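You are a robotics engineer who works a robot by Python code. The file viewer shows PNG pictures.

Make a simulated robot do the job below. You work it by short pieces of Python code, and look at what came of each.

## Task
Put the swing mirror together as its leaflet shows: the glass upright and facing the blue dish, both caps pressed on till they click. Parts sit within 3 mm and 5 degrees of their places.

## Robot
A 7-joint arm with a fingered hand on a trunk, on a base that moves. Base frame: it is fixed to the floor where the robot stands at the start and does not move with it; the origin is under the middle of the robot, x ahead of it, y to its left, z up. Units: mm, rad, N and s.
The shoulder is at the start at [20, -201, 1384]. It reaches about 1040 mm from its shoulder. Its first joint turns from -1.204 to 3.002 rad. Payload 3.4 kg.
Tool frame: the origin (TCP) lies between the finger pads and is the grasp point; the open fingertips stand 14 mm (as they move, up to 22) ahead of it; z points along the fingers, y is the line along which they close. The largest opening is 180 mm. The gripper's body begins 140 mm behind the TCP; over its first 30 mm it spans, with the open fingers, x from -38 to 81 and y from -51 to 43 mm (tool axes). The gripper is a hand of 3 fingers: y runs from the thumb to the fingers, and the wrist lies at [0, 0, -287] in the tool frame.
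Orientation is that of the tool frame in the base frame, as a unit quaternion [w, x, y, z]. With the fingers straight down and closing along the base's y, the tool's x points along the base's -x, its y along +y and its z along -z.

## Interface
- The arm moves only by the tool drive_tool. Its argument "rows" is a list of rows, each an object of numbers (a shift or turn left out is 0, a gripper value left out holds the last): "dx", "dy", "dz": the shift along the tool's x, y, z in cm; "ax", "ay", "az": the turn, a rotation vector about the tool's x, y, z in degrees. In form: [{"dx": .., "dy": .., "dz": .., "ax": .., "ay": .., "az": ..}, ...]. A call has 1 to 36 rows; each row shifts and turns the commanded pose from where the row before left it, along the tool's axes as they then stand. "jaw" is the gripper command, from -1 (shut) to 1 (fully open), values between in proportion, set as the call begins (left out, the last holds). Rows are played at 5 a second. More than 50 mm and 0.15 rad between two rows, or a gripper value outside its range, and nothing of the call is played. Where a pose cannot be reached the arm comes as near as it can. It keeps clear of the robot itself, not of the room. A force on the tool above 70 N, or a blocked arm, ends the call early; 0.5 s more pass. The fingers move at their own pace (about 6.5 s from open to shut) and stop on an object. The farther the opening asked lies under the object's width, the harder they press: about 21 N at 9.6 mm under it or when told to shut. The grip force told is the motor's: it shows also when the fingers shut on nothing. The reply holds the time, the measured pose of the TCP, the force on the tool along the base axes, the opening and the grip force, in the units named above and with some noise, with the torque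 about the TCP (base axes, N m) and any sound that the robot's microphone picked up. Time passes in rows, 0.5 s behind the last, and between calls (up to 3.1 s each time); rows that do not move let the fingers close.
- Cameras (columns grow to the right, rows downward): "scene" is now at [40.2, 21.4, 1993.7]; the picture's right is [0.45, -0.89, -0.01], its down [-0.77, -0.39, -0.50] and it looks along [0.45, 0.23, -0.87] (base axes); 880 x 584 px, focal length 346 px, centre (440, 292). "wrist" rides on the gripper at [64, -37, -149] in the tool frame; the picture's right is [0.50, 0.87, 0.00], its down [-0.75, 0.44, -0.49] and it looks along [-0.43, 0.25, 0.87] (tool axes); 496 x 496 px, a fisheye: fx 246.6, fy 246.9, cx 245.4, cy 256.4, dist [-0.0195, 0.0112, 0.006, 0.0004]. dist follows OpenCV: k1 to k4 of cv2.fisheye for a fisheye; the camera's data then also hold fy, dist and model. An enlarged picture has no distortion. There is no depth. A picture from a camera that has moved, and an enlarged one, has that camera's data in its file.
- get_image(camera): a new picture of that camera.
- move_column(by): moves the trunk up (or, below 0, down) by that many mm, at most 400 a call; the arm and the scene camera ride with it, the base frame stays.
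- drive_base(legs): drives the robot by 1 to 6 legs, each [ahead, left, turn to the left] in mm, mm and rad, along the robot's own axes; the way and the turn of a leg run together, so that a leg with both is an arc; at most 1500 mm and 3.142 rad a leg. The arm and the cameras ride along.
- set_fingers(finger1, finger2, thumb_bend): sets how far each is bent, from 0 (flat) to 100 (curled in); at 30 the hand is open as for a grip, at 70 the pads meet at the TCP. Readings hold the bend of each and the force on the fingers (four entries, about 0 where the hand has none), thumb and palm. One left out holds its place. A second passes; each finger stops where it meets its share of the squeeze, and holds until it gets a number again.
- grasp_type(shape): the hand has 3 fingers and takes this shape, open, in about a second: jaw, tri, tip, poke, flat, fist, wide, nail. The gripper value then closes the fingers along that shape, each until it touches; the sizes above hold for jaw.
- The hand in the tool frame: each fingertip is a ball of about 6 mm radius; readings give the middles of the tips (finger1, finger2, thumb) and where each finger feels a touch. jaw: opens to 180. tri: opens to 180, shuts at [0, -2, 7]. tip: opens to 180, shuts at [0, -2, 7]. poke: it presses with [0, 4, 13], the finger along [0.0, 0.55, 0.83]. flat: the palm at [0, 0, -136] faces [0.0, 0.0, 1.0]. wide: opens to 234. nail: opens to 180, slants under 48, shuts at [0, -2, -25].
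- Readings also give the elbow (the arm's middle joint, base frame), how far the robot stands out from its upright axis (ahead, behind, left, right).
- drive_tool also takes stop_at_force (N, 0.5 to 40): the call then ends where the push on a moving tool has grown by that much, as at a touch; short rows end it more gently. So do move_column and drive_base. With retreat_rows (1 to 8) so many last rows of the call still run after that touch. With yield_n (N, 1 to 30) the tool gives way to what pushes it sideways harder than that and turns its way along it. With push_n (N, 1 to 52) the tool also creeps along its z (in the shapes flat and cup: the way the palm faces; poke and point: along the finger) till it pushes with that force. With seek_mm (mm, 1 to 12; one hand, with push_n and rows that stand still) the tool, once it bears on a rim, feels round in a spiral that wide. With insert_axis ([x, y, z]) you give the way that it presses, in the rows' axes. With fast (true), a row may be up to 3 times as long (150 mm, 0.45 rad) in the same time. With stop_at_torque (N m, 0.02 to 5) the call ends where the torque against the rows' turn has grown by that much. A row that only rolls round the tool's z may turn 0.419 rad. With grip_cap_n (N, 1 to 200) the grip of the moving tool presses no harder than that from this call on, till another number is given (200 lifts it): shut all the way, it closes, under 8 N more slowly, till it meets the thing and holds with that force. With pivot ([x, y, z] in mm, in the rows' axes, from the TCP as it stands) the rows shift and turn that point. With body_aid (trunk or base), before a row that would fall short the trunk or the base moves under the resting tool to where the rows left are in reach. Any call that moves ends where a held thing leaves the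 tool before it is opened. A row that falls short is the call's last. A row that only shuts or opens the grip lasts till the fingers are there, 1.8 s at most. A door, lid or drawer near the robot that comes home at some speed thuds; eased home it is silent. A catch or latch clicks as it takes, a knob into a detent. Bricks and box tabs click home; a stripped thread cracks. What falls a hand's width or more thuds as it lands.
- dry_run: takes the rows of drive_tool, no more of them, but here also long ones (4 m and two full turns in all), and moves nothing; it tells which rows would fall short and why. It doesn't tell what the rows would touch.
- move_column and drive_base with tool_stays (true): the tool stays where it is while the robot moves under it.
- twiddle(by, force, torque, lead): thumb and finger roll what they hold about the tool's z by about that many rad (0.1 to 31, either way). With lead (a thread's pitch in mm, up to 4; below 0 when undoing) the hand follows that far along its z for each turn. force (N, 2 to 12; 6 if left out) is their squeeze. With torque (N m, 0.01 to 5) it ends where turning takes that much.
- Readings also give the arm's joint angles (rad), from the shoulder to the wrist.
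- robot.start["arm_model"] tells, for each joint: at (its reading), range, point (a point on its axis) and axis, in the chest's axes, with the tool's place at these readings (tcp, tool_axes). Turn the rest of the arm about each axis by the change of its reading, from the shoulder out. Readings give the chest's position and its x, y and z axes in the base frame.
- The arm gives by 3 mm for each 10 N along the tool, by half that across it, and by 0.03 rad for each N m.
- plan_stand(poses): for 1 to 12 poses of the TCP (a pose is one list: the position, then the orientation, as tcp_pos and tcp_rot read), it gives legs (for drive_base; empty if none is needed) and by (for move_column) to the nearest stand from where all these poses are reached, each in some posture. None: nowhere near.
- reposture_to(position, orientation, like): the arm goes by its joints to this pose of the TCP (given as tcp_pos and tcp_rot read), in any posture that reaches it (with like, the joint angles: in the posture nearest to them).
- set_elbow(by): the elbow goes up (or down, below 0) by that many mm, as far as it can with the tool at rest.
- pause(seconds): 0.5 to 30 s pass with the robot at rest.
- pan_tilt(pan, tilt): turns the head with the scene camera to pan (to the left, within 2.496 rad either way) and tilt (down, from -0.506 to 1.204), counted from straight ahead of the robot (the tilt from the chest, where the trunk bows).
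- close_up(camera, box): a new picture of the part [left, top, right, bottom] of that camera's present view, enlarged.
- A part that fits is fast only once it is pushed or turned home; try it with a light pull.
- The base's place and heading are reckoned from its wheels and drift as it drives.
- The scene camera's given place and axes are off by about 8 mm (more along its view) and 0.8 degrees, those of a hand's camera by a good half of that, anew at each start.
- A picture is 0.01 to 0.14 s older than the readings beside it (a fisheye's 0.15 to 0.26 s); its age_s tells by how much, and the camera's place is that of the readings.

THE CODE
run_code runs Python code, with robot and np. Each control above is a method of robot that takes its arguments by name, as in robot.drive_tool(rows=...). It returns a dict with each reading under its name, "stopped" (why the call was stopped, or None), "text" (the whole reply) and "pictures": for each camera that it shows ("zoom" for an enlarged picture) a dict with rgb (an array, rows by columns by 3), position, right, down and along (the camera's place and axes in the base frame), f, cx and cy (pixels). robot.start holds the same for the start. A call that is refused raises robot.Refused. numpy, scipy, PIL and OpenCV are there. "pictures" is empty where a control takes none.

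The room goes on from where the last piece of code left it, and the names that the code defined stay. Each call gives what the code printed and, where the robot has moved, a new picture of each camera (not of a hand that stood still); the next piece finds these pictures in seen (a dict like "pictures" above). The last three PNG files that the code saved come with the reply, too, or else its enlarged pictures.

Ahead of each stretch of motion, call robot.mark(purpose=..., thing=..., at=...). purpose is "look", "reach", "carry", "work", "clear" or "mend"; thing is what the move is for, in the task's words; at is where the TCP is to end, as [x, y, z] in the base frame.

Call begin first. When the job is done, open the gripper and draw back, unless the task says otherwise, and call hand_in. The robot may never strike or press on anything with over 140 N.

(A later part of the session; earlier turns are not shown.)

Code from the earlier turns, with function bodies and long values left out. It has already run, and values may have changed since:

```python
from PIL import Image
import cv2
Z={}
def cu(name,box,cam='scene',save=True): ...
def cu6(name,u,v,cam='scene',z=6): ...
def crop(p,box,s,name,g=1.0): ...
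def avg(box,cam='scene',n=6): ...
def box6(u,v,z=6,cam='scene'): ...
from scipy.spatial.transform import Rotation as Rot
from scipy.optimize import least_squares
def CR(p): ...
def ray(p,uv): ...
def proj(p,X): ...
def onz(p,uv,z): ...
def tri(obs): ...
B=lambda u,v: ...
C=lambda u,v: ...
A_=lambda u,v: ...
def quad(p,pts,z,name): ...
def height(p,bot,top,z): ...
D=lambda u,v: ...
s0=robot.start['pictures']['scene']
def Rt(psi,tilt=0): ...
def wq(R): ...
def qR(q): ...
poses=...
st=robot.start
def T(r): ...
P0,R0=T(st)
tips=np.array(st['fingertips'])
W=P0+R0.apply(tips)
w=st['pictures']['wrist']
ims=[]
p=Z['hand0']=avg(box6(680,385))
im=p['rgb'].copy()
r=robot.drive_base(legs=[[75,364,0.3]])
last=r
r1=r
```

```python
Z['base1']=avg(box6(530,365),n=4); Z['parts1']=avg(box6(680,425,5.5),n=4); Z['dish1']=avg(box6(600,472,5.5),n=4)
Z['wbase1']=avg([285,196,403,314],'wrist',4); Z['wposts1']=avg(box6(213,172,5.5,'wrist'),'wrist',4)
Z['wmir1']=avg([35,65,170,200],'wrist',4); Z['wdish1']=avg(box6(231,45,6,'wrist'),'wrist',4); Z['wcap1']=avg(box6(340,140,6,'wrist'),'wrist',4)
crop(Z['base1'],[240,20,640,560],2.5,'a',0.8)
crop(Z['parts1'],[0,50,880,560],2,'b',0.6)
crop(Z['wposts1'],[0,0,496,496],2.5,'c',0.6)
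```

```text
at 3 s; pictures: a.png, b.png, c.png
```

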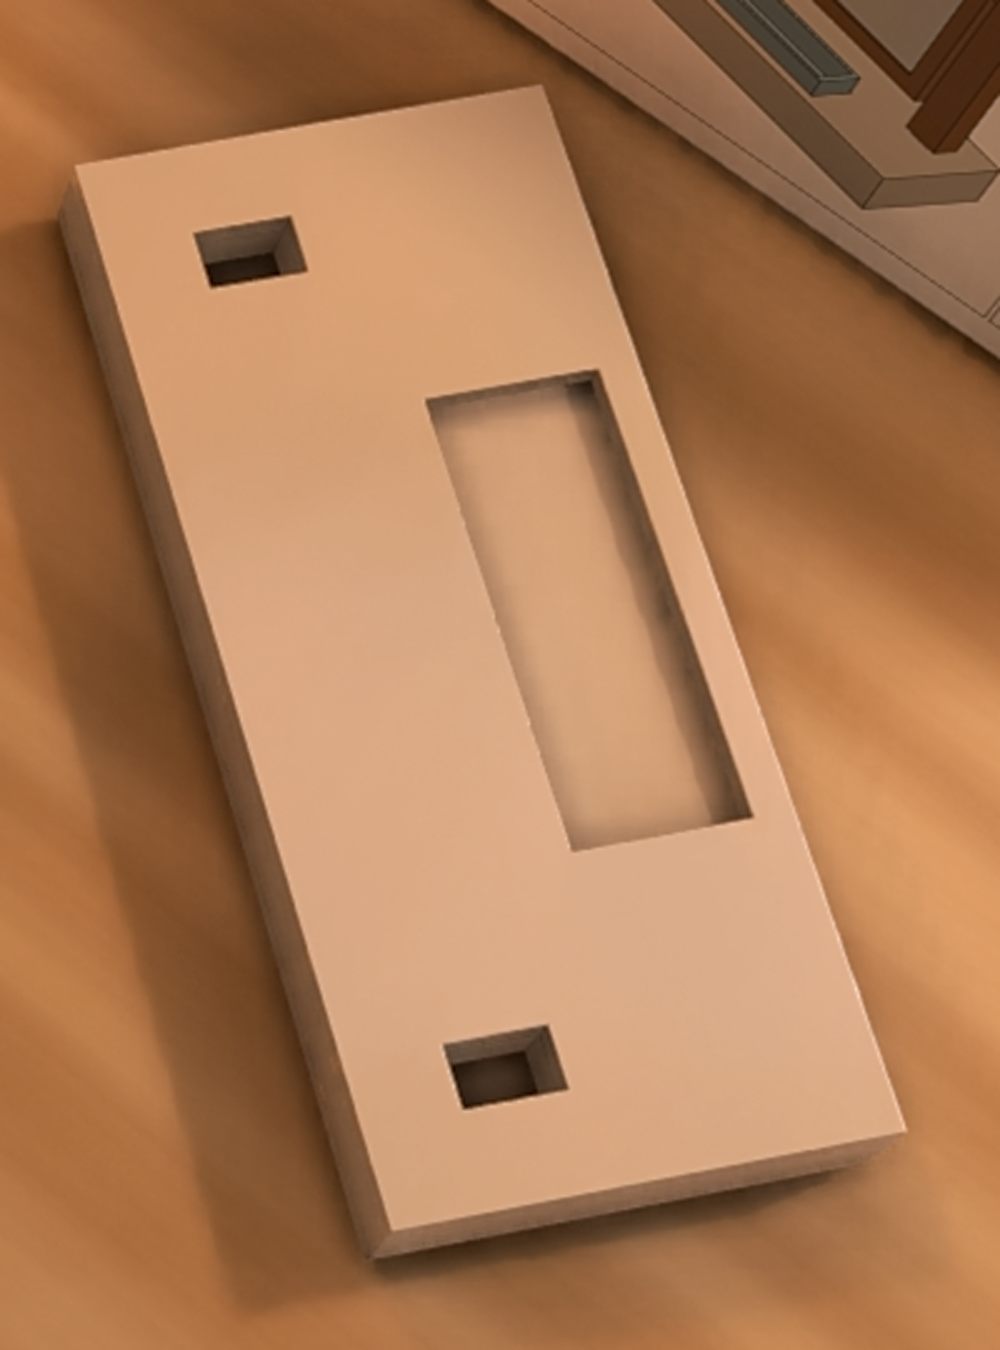

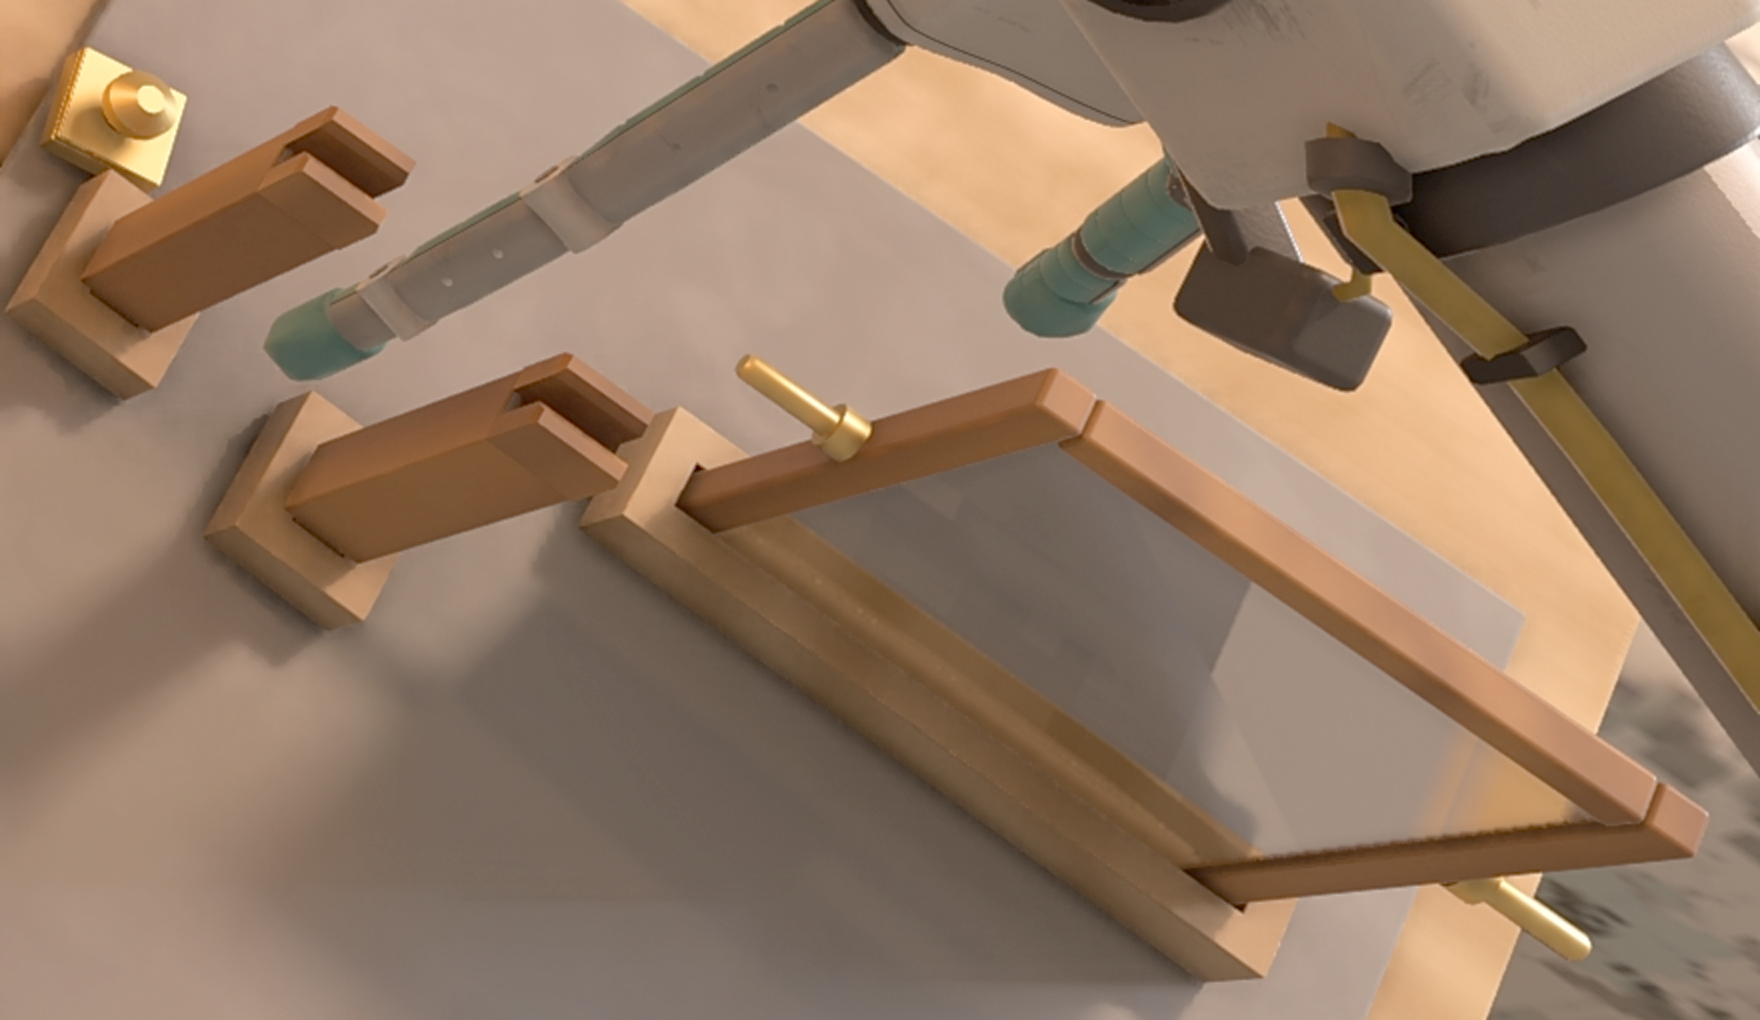

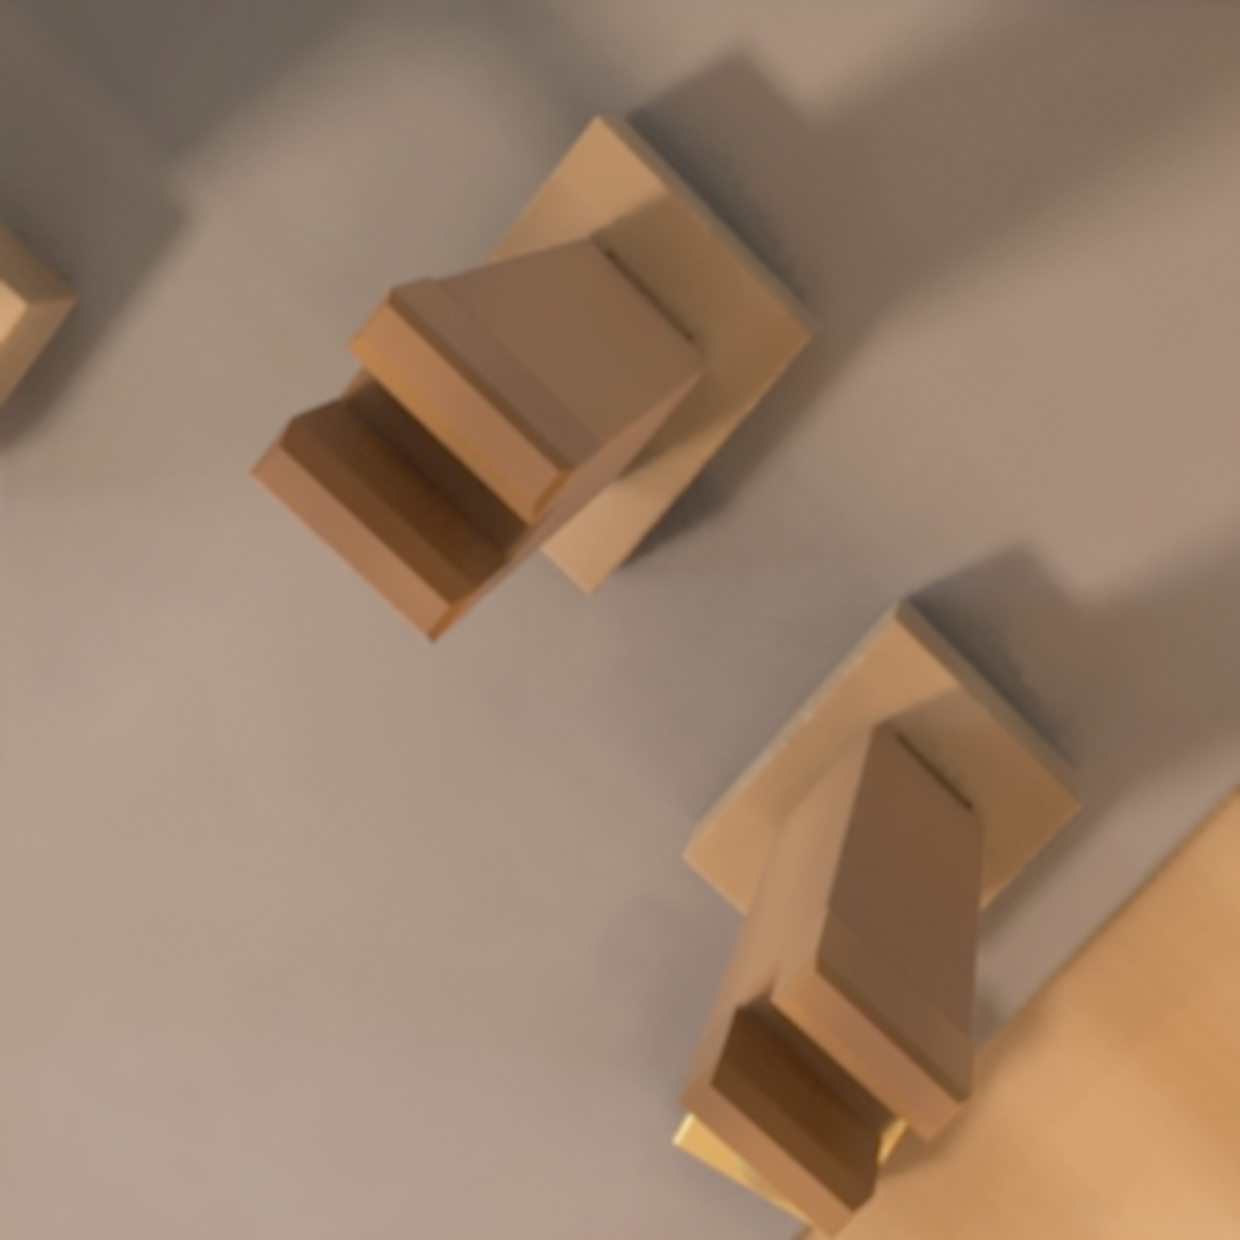

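```python
crop(Z['dish1'],[100,0,800,584],2,'a',0.7)
crop(np.hstack([Z['wbase1']['rgb'],Z['wmir1']['rgb']]),[0,0,992,496],2,'b',0.8)
crop(np.hstack([Z['wdish1']['rgb'],Z['wcap1']['rgb']]),[0,0,992,496],2,'c',0.7)
```

```text
at 3 s; pictures: a.png, b.png, c.png
```

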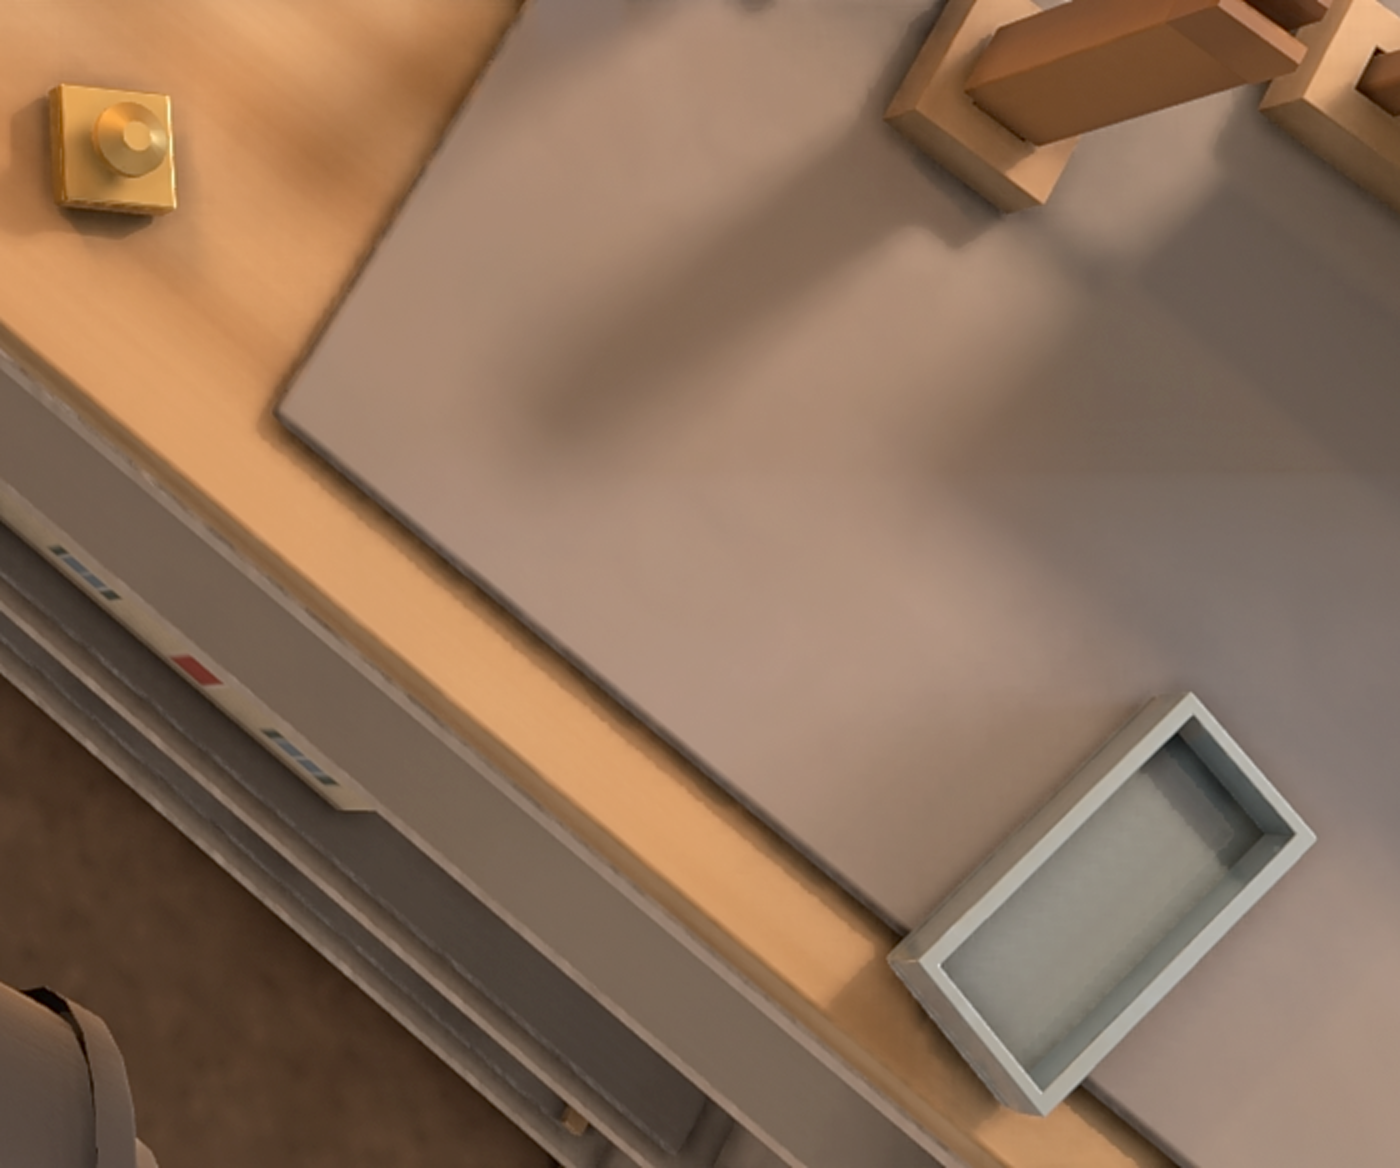

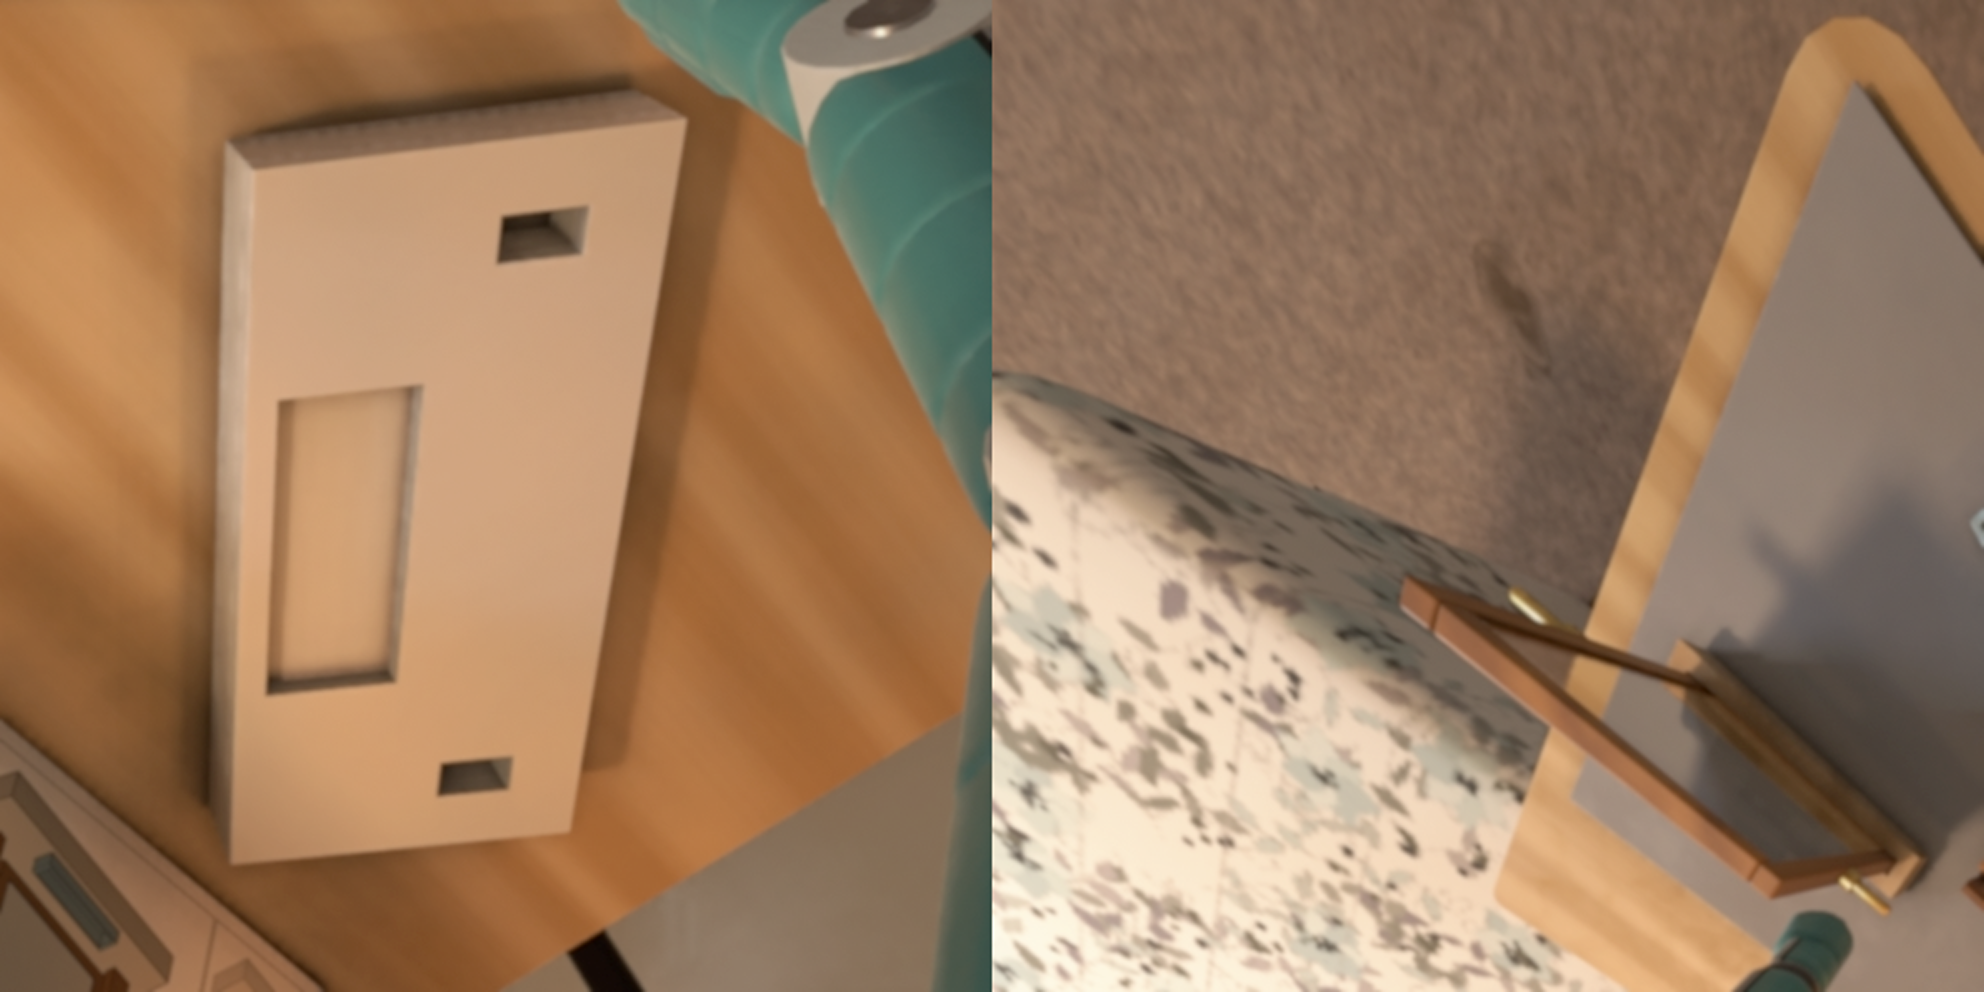

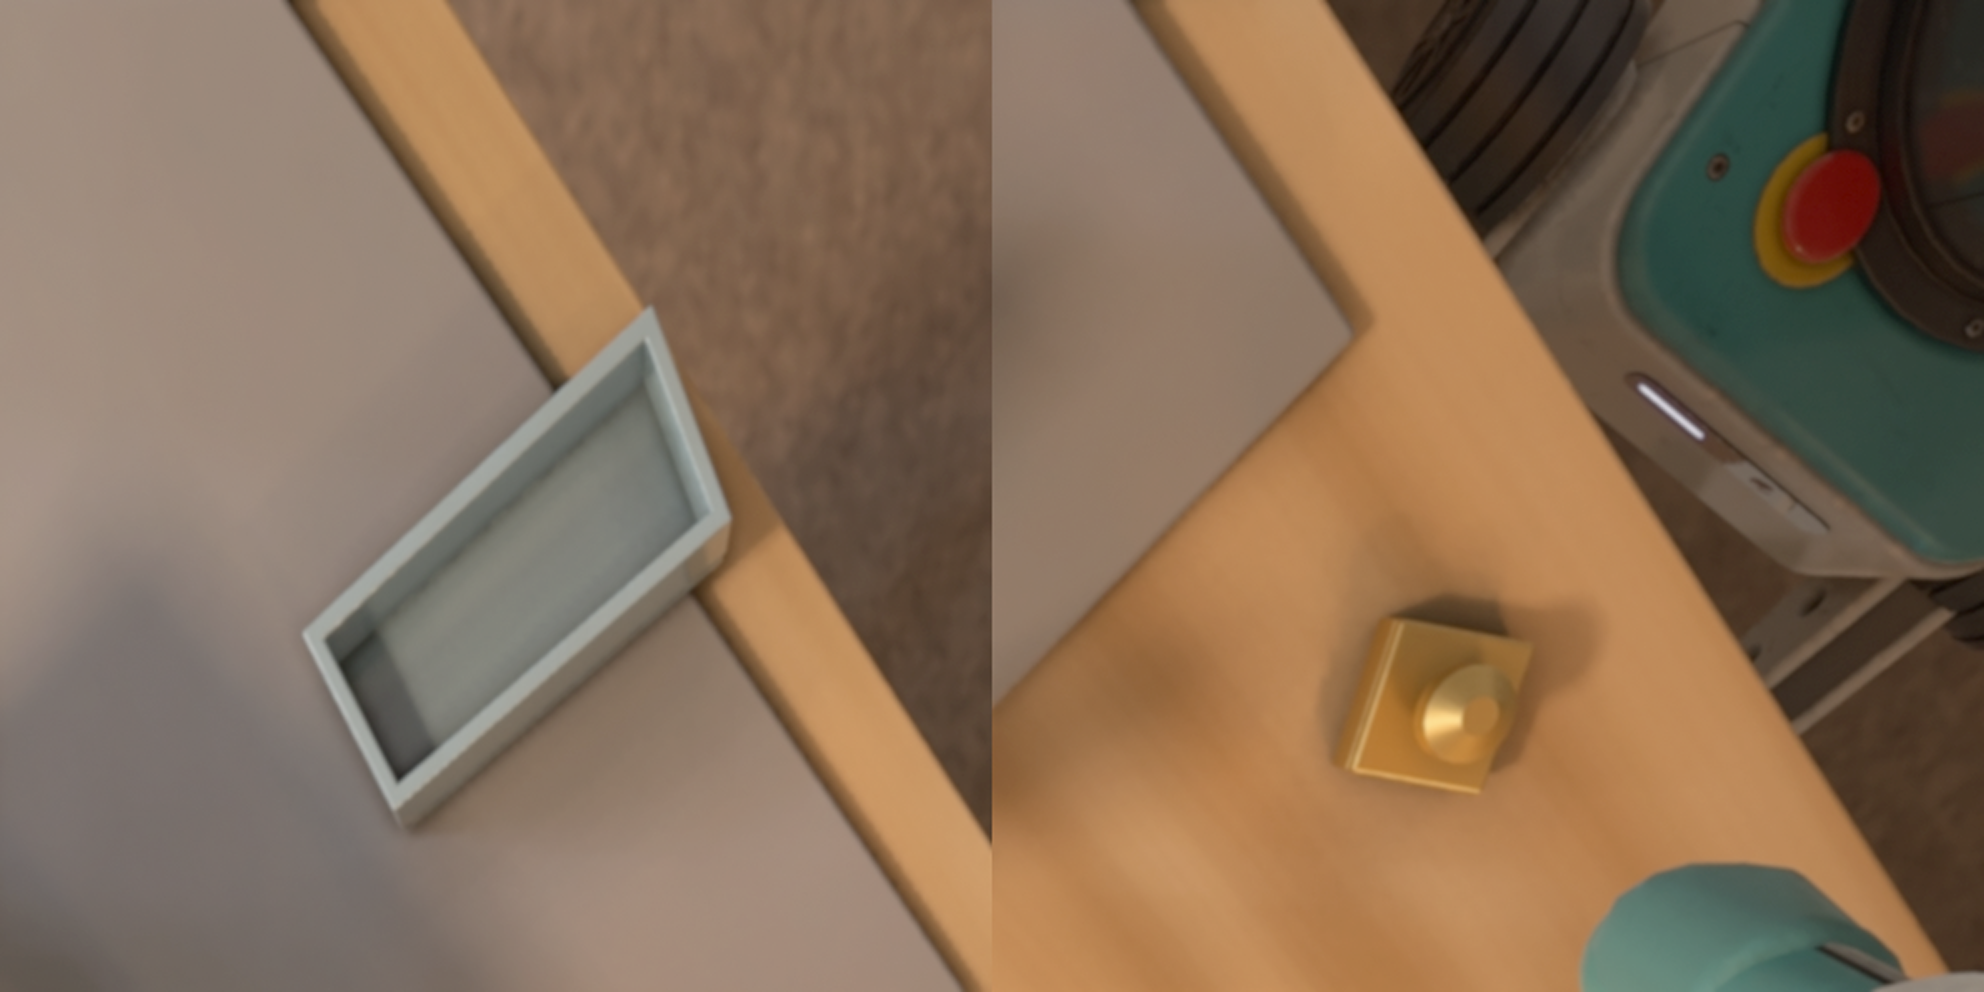

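```python
ims=[]
for n,uv in [('wj1',(412,228)),('wj2',(250,388)),('wj3',(88,228))]:
    Z[n]=avg(box6(*uv,6,'wrist'),'wrist',3); ims.append(Z[n]['rgb'])
crop(np.hstack(ims),[0,0,1488,496],1.3,'a',0.7)
for i in range(4):
    r=robot.get_image(camera='wrist'); print({k:v for k,v in r.items() if k not in('pictures',)}, r['pictures']['wrist']['position'], r['pictures']['wrist']['along']*100)
print(r1['tcp_rot'])
```

```text
{'stopped': None, 'text': 'taken', 'taken': ''} [ 540.4  114.3 1262. ] [ 33.16  36.29 -87.08]
{'stopped': None, 'text': 'taken', 'taken': ''} [ 540.4  114.3 1262. ] [ 33.16  36.29 -87.08]
{'stopped': None, 'text': 'taken', 'taken': ''} [ 540.4  114.3 1262. ] [ 33.16  36.29 -87.08]
{'stopped': None, 'text': 'taken', 'taken': ''} [ 540.4  114.3 1262. ] [ 33.16  36.29 -87.08]
[-0.001, -0.151, 0.989, 0.001]
at 3 s; pictures: a.png
```

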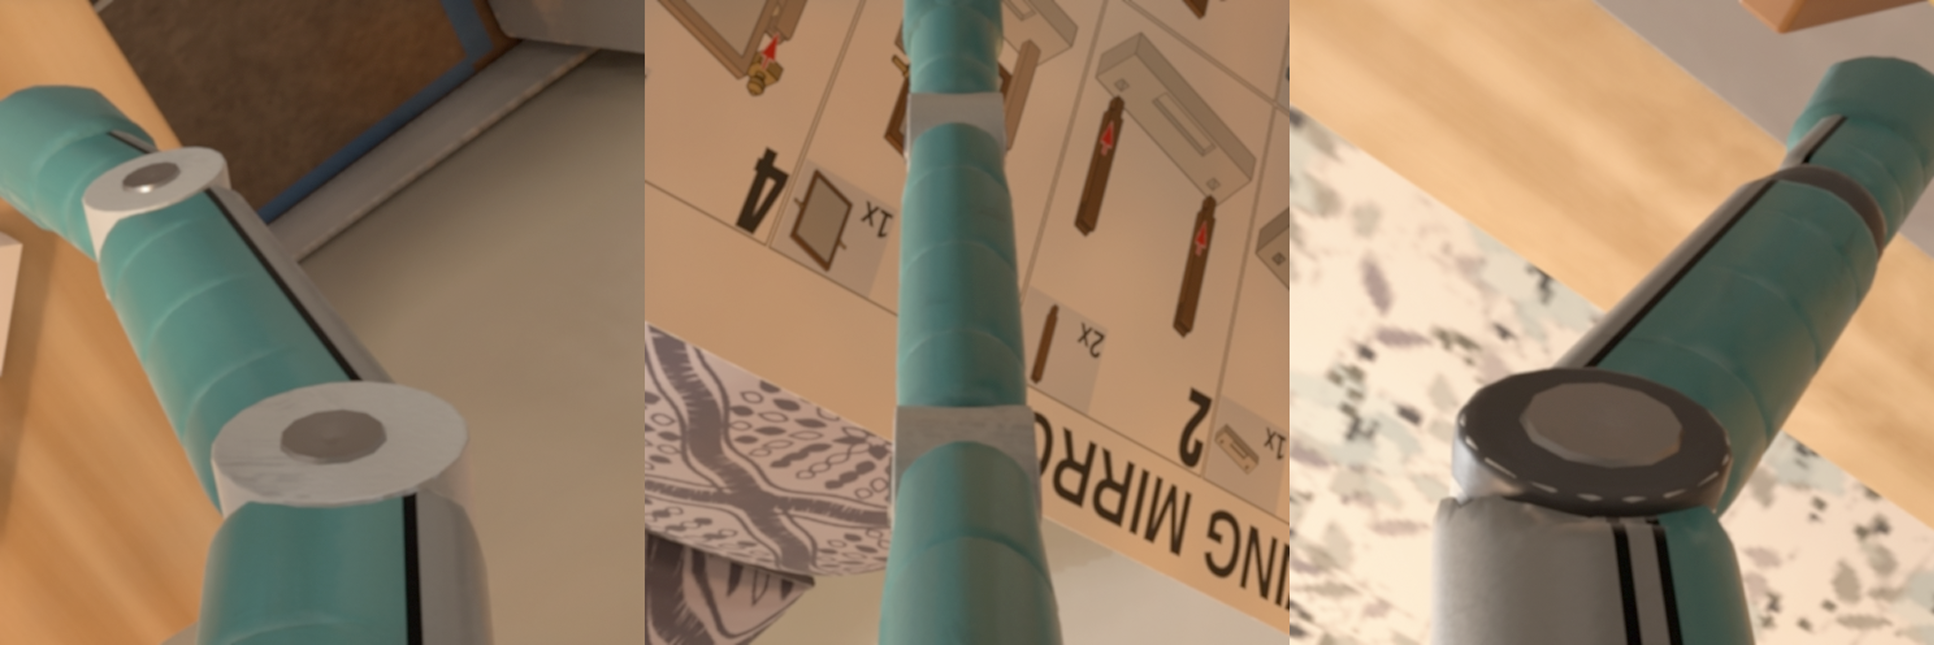

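```python
OBS=[]  # (point, picture, uv, sigma px)
VIEW={} # picture -> (cam, state id)
for n in ['base0','parts0','dish0','table','hand0']: VIEW[n]=('s',0)
for n in ['w0','w0d','wtip0_0','wtip0_1','wtip0_2']: VIEW[n]=('w',0)
for n in ['base1','parts1','dish1']: VIEW[n]=('s',1)
for n in ['wbase1','wposts1','wmir1','wdish1','wcap1','wj1','wj2','wj3']: VIEW[n]=('w',1)
CV={'base0':A_,'parts0':B,'dish0':D,'w0':C,'table':lambda u,v:(u,v),'w0d':lambda u,v:(u,v),'wtip0_0':lambda u,v:(u,v),'wtip0_1':lambda u,v:(u-496,v),'wtip0_2':lambda u,v:(u-992,v),
'hand0':lambda u,v:(50+u/2,v/2),'base1':lambda u,v:(240+u/2.5,20+v/2.5),'parts1':lambda u,v:(u/2,50+v/2),'dish1':lambda u,v:(100+u/2,v/2),'wbase1':C,'wmir1':lambda u,v:(u/2-496,v/2),'wdish1':C,'wcap1':lambda u,v:(u/2-496,v/2),'wposts1':lambda u,v:(u/2.5,v/2.5),
'wj1':lambda u,v:(u/1.3,v/1.3),'wj2':lambda u,v:(u/1.3-496,v/1.3),'wj3':lambda u,v:(u/1.3-992,v/1.3)}
def add(pic,names,pts,s=0.6):
    for n,q in zip(names.split(),pts):
        if q is not None: OBS.append((n,pic,CV[pic](*q),s))
N='b1 b2 b3 b4 f1 f2 f3 f4 n1 n2 n3 n4 r1 r2 r3 r4'
add('base0',N,[(190,208),(515,68),(862,677),(517,841),(281,230),(349,201),(366,233),(298,263),(534,712),(606,679),(625,714),(553,749),(462,295),(582,244),(729,505),(607,561)])
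add('base1',N,[(75,165),(542,84),(907,1131),(391,1231),(193,233),(291,215),(308,272),(210,289),(442,1044),(549,1024),(569,1089),(463,1109),(425,399),(598,369),(754,817),(571,852)])
add('wbase1',N,[(570,831),(231,864),(256,170),(687,119),(510,790),(437,796),(440,762),(513,756),(585,255),(497,264),(501,214),(589,205),(396,683),(266,695),(278,400),(424,385)])
N='d1 d2 d3 d4 e1 e2 e3 e4'
add('dish0',N,[(487,211),(670,340),(362,795),(175,656),(494,238),(643,345),(357,768),(203,654)])
add('dish1',N,[(1191,692),(1317,838),(1043,1116),(917,961),(1192,716),(1295,835),(1043,1090),(940,964)])
add('wdish1',N,[(394,807),(303,634),(652,306),(731,518),(398,780),(324,640),(647,340),(711,512)])
add('w0d','d1 d2',[(158,358),(109,309)],1.2)
add('dish1','m1 k1',[(276,411),(137,135)],1);add('wcap1','m1 k1',[(1354,333),(1481,716)],1);add('base0','k1',[(840,1038)])
add('parts0','m3',[(1383,310)],1);add('parts1','m3',[(1526,615)],1);add('wmir1','m3',[(1571,799)],1);add('wtip0_1','m3',[(698,161)],1.5)
N='h21 h22 h23 h11 h12 h14 p21 p22 p23 p24 p11 p12 p13 p14'
add('parts0',N,[(386,593),(264,547),(319,416),(179,452),(60,408),(234,322),(392,251),(470,281),(445,344),(367,315),(167,104),(243,132),(217,194),(141,166)],1)
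add('parts1',N,[(362,620),(233,529),(312,391),(154,388),(33,302),None,(569,353),(654,412),(618,479),(535,418),(335,106),(415,163),(378,225),(299,167)],1)
add('wposts1',N,[(600,118),(812,337),(592,595),(899,612),(1080,805),(683,857),(432,640),(251,471),(388,304),(562,474),(835,1240),(682,1101),(817,970),(963,1104)],1.5)
add('w0','h21 pinL pinR',[(525,362),(438,581),(68,442)],1)
add('parts0','pinL pinR',[(610,247),(1340,513)],1.5);add('parts1','pinL pinR',[(747,369),(1579,945)],1.5);add('wmir1','pinL pinR',[(1885,907),(1516,597)],1.5)
GROUPS=['b1 b2 b3 b4 f1 f2 f3 f4 n1 n2 n3 n4 r1 r2 r3 r4','d1 d2 d3 d4 e1 e2 e3 e4','m1 m3','h21 h22 h23 h11 h12 h14','p21 p22 p23 p24 p11 p12 p13 p14']
# tool pose from the wrist camera's given pose
Rc=CR({'right':np.array([0.5,0.8660,0]),'down':np.array([-0.8660*.8710,.5*.8710,-0.4913]),'along':np.array([-0.8660*.4913,.5*.4913,0.8710])})
for rr in (st,r1):
    P,R=T(rr); w=rr['pictures']['wrist'] if rr['pictures'] else Z['wj1']
    print(R.inv().apply(w['position']-P), np.degrees(Rot.from_matrix(R.as_matrix().T@CR(w)@Rc.T).as_rotvec()))
pc=np.array([63.6,-36.9,-148.5])
def toolpose(w):
    R=Rot.from_matrix(CR(w)@Rc.T); return w['position']-R.apply(pc),R
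def fpt(ang,r,z,w):
    a=np.radians(ang); return np.array([r*np.cos(a)-w*np.sin(a),r*np.sin(a)+w*np.cos(a),z])
def corr(p,off,extra=None,odo=None):
    M=CR(p); pos=p['position']+M@off[3:6]; M=M@Rot.from_rotvec(off[:3]/1000).as_matrix()
    if extra is not None: pos=pos+extra[3:]; M=Rot.from_rotvec(extra[:3]/1000).as_matrix()@M
    if odo is not None:
        Q=Rot.from_rotvec([0,0,odo[2]/1000]).as_matrix(); pos=Q@pos+[odo[0],odo[1],0]; M=Q@M
    q=dict(p); q['position']=pos; q['right'],q['down'],q['along']=M.T; return q
def BA(verbose=True):
    global PT,OFF,EX,ODO
    names=sorted({o[0] for o in OBS}); states=sorted(set(VIEW.values()))
    X0=np.array([tri([(Z[o[1]],o[2]) for o in OBS if o[0]==n])[0] for n in names])
    x0=np.r_[np.zeros(15),[92,-55,8,98,-22,7],np.zeros(6*len(states)),X0.ravel()]
    pics=sorted(VIEW); byp={p:[o for o in OBS if o[1]==p] for p in pics}
    def res(x,show=False):
        off={'s':x[:6],'w':x[6:12]}; odo=x[12:15]; h=x[15:21]; ex=x[21:21+6*len(states)].reshape(-1,6); X=x[21+6*len(states):].reshape(-1,3)
        cam={p:corr(Z[p],off[VIEW[p][0]],ex[states.index(VIEW[p])],odo if VIEW[p][1]==0 else None) for p in pics}
        out=[]
        for p in pics:
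            if not byp[p]: continue
            e=(proj(cam[p],X[[names.index(o[0]) for o in byp[p]]])-[o[2] for o in byp[p]])/np.array([o[3] for o in byp[p]])[:,None]
            out.append(e.ravel())
            if show: print(p,'rms %.2f'%np.sqrt((e**2).mean()),[(o[0],x_.round(1).tolist()) for o,x_ in zip(byp[p],e) if np.abs(x_).max()>2.5])
        for g in GROUPS:
            z=X[[names.index(n) for n in g.split()],2]; out.append((z-z.mean())/0.15)
        out+=[x[:3]/10,x[3:6]/[6,6,10],x[6:9]/6,x[9:12]/[3,3,5],odo/[10,10,15],(ex/[.5,.5,.5,.25,.25,.25]).ravel()]
        hc=lambda p:corr(Z[p],off[VIEW[p][0]])
        Pa,Ra=toolpose(Z['w0']);Pb,Rb=toolpose(Z['wj1'])
        def hp(p,pt,uv,s):
            P,R=(Pa,Ra) if VIEW[p][1]==0 else (Pb,Rb)
            return (proj(hc(p),P+R.apply(pt))[0]-CV[p](*uv))/s
        ho=[hp('wj1',fpt(30,h[0],h[1],-h[2]-.5),(334,435),4),hp('wj1',fpt(30,h[3],h[4],-h[5]-.5),(151,177),3),
            hp('hand0',fpt(150,h[0],h[1],-h[2]-.5),(529,160),1),hp('hand0',fpt(150,h[3],h[4],-h[5]-.5),(378,173),1),
            hp('hand0',fpt(30,h[0],h[1],h[2]+.5),(418,726),1.5),hp('hand0',fpt(30,h[3],h[4],h[5]+.5),(236,831),1.5),
            hp('wj2',fpt(150,h[0]-4,h[1]+6,h[2]),(897,407),2)[:1],hp('wj2',fpt(150,h[0]-4,h[1]+6,-h[2]),(1032,406),2)[:1],
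            hp('wj2',fpt(150,h[3]-4,h[4]+5,h[5]),(910,94),2)[:1],hp('wj2',fpt(150,h[3]-4,h[4]+5,-h[5]),(1002,93),2)[:1],
            hp('wtip0_1',fpt(150,96,7,0),(757,246),[2,8]),
            hp('hand0',fpt(30,97,0,0),(163,902),3),hp('hand0',fpt(150,97,0,0),(318,200),3),hp('hand0',fpt(270,97,0,0),(975,852),4),
            hp('wtip0_0',fpt(30,97,0,0),(245,312),10),hp('wtip0_2',fpt(270,97,0,0),(1272,312),10)]
        if show: print('hand',np.concatenate(ho))
        return np.concatenate(out+ho)
    s=least_squares(res,x0,loss='soft_l1',f_scale=2); x=s.x
    if verbose: res(x,True)
    cov=np.linalg.inv(s.jac.T@s.jac); sd=np.sqrt(np.diag(cov))
    OFF={'s':x[:6],'w':x[6:12]}; ODO=x[12:15]; EX=dict(zip(states,x[21:21+6*len(states)].reshape(-1,6)))
    PT=dict(zip(names,x[21+6*len(states):].reshape(-1,3)))
    print('s',x[:6],sd[:6],'\nw',x[6:12],sd[6:12],'\nodo',ODO,'hand',x[15:21],'sd pt',sd[-3:])
    for g in ['b','f','n','r','d','p1','p2']:
        P=np.array([PT[g+str(i)] for i in (1,2,3,4)]); e=np.roll(P,-1,0)-P
        print(g,P.mean(0),np.linalg.norm(e,axis=1),np.degrees(np.arctan2(e[:,1],e[:,0]))%90)
    for n in ['m1','k1','h21','pinL','pinR']: print(n,PT[n])
BA()
```

```text
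[  63.02  -37.43 -147.95] [ 0.07 -0.09 -0.13]
[  63.7   -36.72 -148.88] [ 0.01 -0.05  0.02]
base0 rms 0.55 []
base1 rms 0.40 []
dish0 rms 0.79 []
dish1 rms 0.50 []
parts0 rms 0.43 []
parts1 rms 0.62 []
w0 rms 0.50 []
w0d rms 0.91 []
wbase1 rms 0.55 []
wcap1 rms 0.29 []
wdish1 rms 0.71 []
wmir1 rms 0.60 []
wposts1 rms 0.44 []
wtip0_1 rms 0.81 []
hand [ 0.4   0.34 -0.36 -0.23 -0.6   0.51 -0.1  -0.52 -0.07 -0.22  0.36 -0.2   0.25 -0.03  0.15 -0.08 -0.52 -0.29  0.49  1.19  0.63  0.16  0.13  0.92
 -0.63  0.12  0.1   0.33]
s [-2.18  5.71 -3.99 -2.63 -0.22 11.86] [1.66 1.54 2.13 3.01 2.4  4.36] 
w [-3.52  2.85 -1.7  -3.42 -3.9  -1.48] [1.3  1.92 2.05 0.43 0.56 1.03] 
odo [ 0.2   0.57 -1.08] hand [ 76.21 -81.43   6.84  91.82 -33.11   6.32] sd pt [0.9  1.39 2.36]
b [555.37 455.73 814.65] [119.08 258.8  118.59 258.46] [54.7  54.55 54.54 54.66]
f [593.65 550.72 814.64] [24.74 14.79 24.58 14.7 ] [54.61 54.44 54.41 55.05]
n [478.43 388.34 814.64] [24.87 14.55 24.63 14.68] [54.18 54.85 54.45 55.76]
r [578.24 439.52 814.63] [ 43.11 110.87  43.45 111.18] [54.06 54.7  54.48 54.53]
d [444.92 -30.1  812.4 ] [ 41.17 109.38  41.36 109.2 ] [78.97 78.61 78.73 78.51]
p1 [624.86 165.82 952.31] [23.28 21.85 22.51 21.99] [2.89 1.83 3.26 3.85]
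p2 [609.47  90.1  952.31] [23.15 21.85 22.46 21.8 ] [3.21 2.19 3.08 4.  ]
m1 [394.53 191.71 789.97]
k1 [419.31 266.19 818.29]
h21 [585.99  69.32 813.55]
pinL [680.53  48.69 896.43]
pinR [ 693.82 -168.11  897.4 ]
at 3 s; pictures: none, as the robot has not moved
```

```python
from scipy.spatial.transform import Slerp
from scipy.ndimage import gaussian_filter1d
def psi(R): y=R.apply([0,1,0]); return np.degrees(np.arctan2(y[1],y[0]))
def show(r):
    P,R=T(r)
    print('t',r['time_s'],'pos',P,'psi %.2f'%psi(R),'z-axis(mrad)',R.apply([0,0,1])[:2]*1000,'F',r['wrist_force'],'M',r['ft_torque'],'gap',r['finger_gap'],'grip',r['gripper_force'],'ff',r['finger forces'],'stopped',r['stopped'])
    print('  tips',r['fingertips'],'q',r['joint angles'],'elbow',r['elbow'],'trunk',r['trunk travel left (down, up)'])
    known=set(st.keys())
    ex={k:v for k,v in r.items() if k not in known}
    if ex: print('  ',ex)
def path(wps,v=160,w=35,blend=12,nmin=2,start=None,ease=True):
    P,R=start or T(last)
    Ps=[P]+[np.array(p,float) for p,_ in wps]; Rs=[R]
    for _,q in wps: Rs.append(Rs[-1] if q is None else q)
    d=[max(np.linalg.norm(Ps[i+1]-Ps[i])/v,np.degrees((Rs[i].inv()*Rs[i+1]).magnitude())/w,1e-3) for i in range(len(wps))]
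    s=np.r_[0,np.cumsum(d)]; u=np.linspace(0,s[-1],600)
    PP=np.array([np.interp(u,s,np.array(Ps)[:,k]) for k in range(3)]).T
    if len(wps)>1 and blend:
        sg=min(blend/v/(u[1]-u[0]),120); pad=599
        E=np.vstack([2*PP[0]-PP[pad:0:-1],PP,2*PP[-1]-PP[-2:-pad-2:-1]]); PP=gaussian_filter1d(E,sg,axis=0)[pad:-pad]
    sl=Slerp(s,Rot.concatenate(Rs))
    n=max(nmin,int(np.ceil(s[-1]*5))+(2 if ease else 0))
    wt=np.array([min(1,(i+1)/3,(n-i)/3) if ease else 1 for i in range(n)]); ts=np.clip(np.cumsum(wt)/wt.sum()*s[-1],0,s[-1])
    rows=[]
    for t in ts:
        Pn=np.array([np.interp(t,u,PP[:,k]) for k in range(3)]); Rn=sl(t)
        dp=R.inv().apply(Pn-P)/10; a=np.degrees((R.inv()*Rn).as_rotvec())
        rows.append(dict(zip(['dx','dy','dz','ax','ay','az'],map(float,np.r_[dp,a])))); P,R=Pn,Rn
    return rows
def J(gap): return float(gap/90-1)
def drv(rows,**k):
    global last
    last=robot.drive_tool(rows=rows,**k); show(last); return last
def go(wps,hold=0,v=160,w=35,blend=12,nmin=2,ease=True,**k):
    return drv(path(wps,v,w,blend,nmin,ease=ease)+[{'dz':0}]*hold,**k)
wp=[([624.9,165.8,1020],Rt(183.2)),([624.9,165.8,980],None)]
print(robot.dry_run(rows=path(wp,w=28))['text'])
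robot.mark(purpose='reach',thing='first post',at=[625,166,936])
go(wp,w=28,v=100,jaw=J(52));
```

```text
every row is in reach
fingertips at the last pose, as now bent (base frame): [[581.0, 81.0, 974.0], [571.0, 247.0, 974.0], [720.0, 172.0, 974.0]]
t 7.7 pos [623.1 167.9 981.8] psi -176.84 z-axis(mrad) [1.38 1.45] F [-0.4, -0.9, -0.2] M [-0.02, 0.04, 0.04] gap 51.7 grip 0.0 ff [0.1, 0.0, 0.0, 0.0, 0.0, 0.0] stopped None
  tips [[28.2, 16.0, 6.8], [-28.0, 15.7, 7.8], [-0.3, -31.8, 7.1]] q [1.307, 1.161, -1.552, 1.944, 1.384, -1.401, -2.094] elbow [373.1, -95.8, 1338.0] trunk [-489.0, 53.0]
   {"joints allow a turn about the tool's z of": [5.061, -0.873]}
at 8 s; pictures: scene, wrist
```

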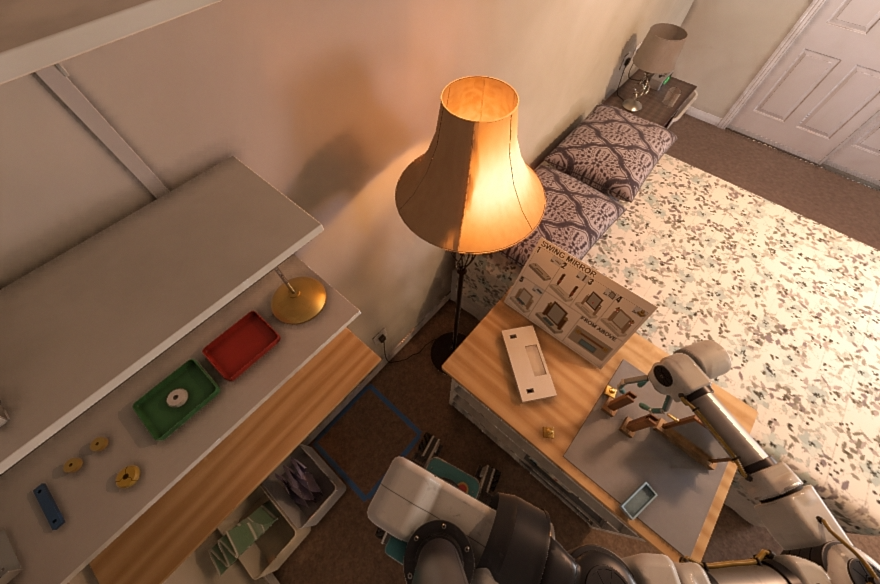

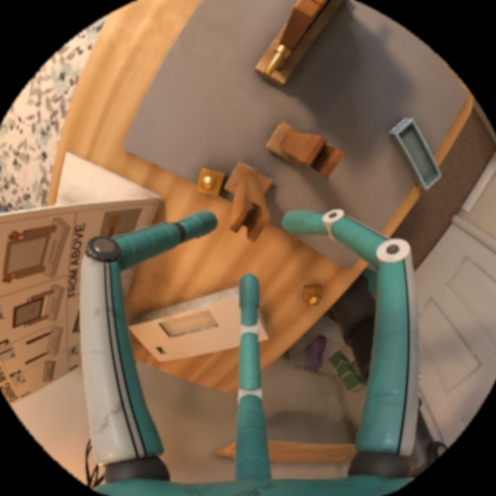

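```python
r2=last
def snap(name,cam,box,state,n=3):
    Z[name]=avg(box,'scene' if cam=='s' else 'wrist',n); Z[name]['cam']=cam; Z[name]['state']=state; return Z[name]
def cal(p,cam=None): return corr(p,OFF[cam or p['cam']])
def over(name,s=2,g=0.7,pts=None,box=None,lines=(),out=None,label=True):
    p=Z[name]; im=p['rgb']; box=box or [0,0,im.shape[1],im.shape[0]]
    im=(255*(im[box[1]:box[3],box[0]:box[2]]/255.)**g).astype(np.uint8); im=cv2.resize(im,None,fx=s,fy=s,interpolation=cv2.INTER_CUBIC)
    CV[name]=lambda u,v,b=box,s=s:(b[0]+u/s,b[1]+v/s)
    q=cal(p)
    for n,X in (pts or {}).items():
        if ((X-q['position'])@q['along'])<0: continue
        u=(proj(q,X)[0]-box[:2])*s
        if 0<u[0]<im.shape[1] and 0<u[1]<im.shape[0]:
            cv2.circle(im,(int(u[0]*16-8),int(u[1]*16-8)),24,(0,255,0),-1,cv2.LINE_AA,4)
            if label: cv2.putText(im,n,(int(u[0])+5,int(u[1])-5),0,0.45,(0,0,255),1,cv2.LINE_AA)
    for L in lines:
        u=(proj(q,L)-box[:2])*s; cv2.polylines(im,[(u*16-8).astype(np.int32)],False,(0,255,0),1,cv2.LINE_AA,4)
    if out: Image.fromarray(im).save(out+'.png')
    return im
snap('wp2','w',[190,110,350,270],2); snap('wb2','w',[128,255,272,399],2); snap('h2','s',box6(655,400),2)
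over('wp2',3,pts=PT,out='a'); over('wb2',2.5,pts=PT,out='b'); over('h2',2.5,pts=PT,box=[100,50,700,550],out='c')
print(toolpose(Z['wp2'])[0])
```

```text
[622.76 168.13 981.91]
at 8 s; pictures: a.png, b.png, c.png
```

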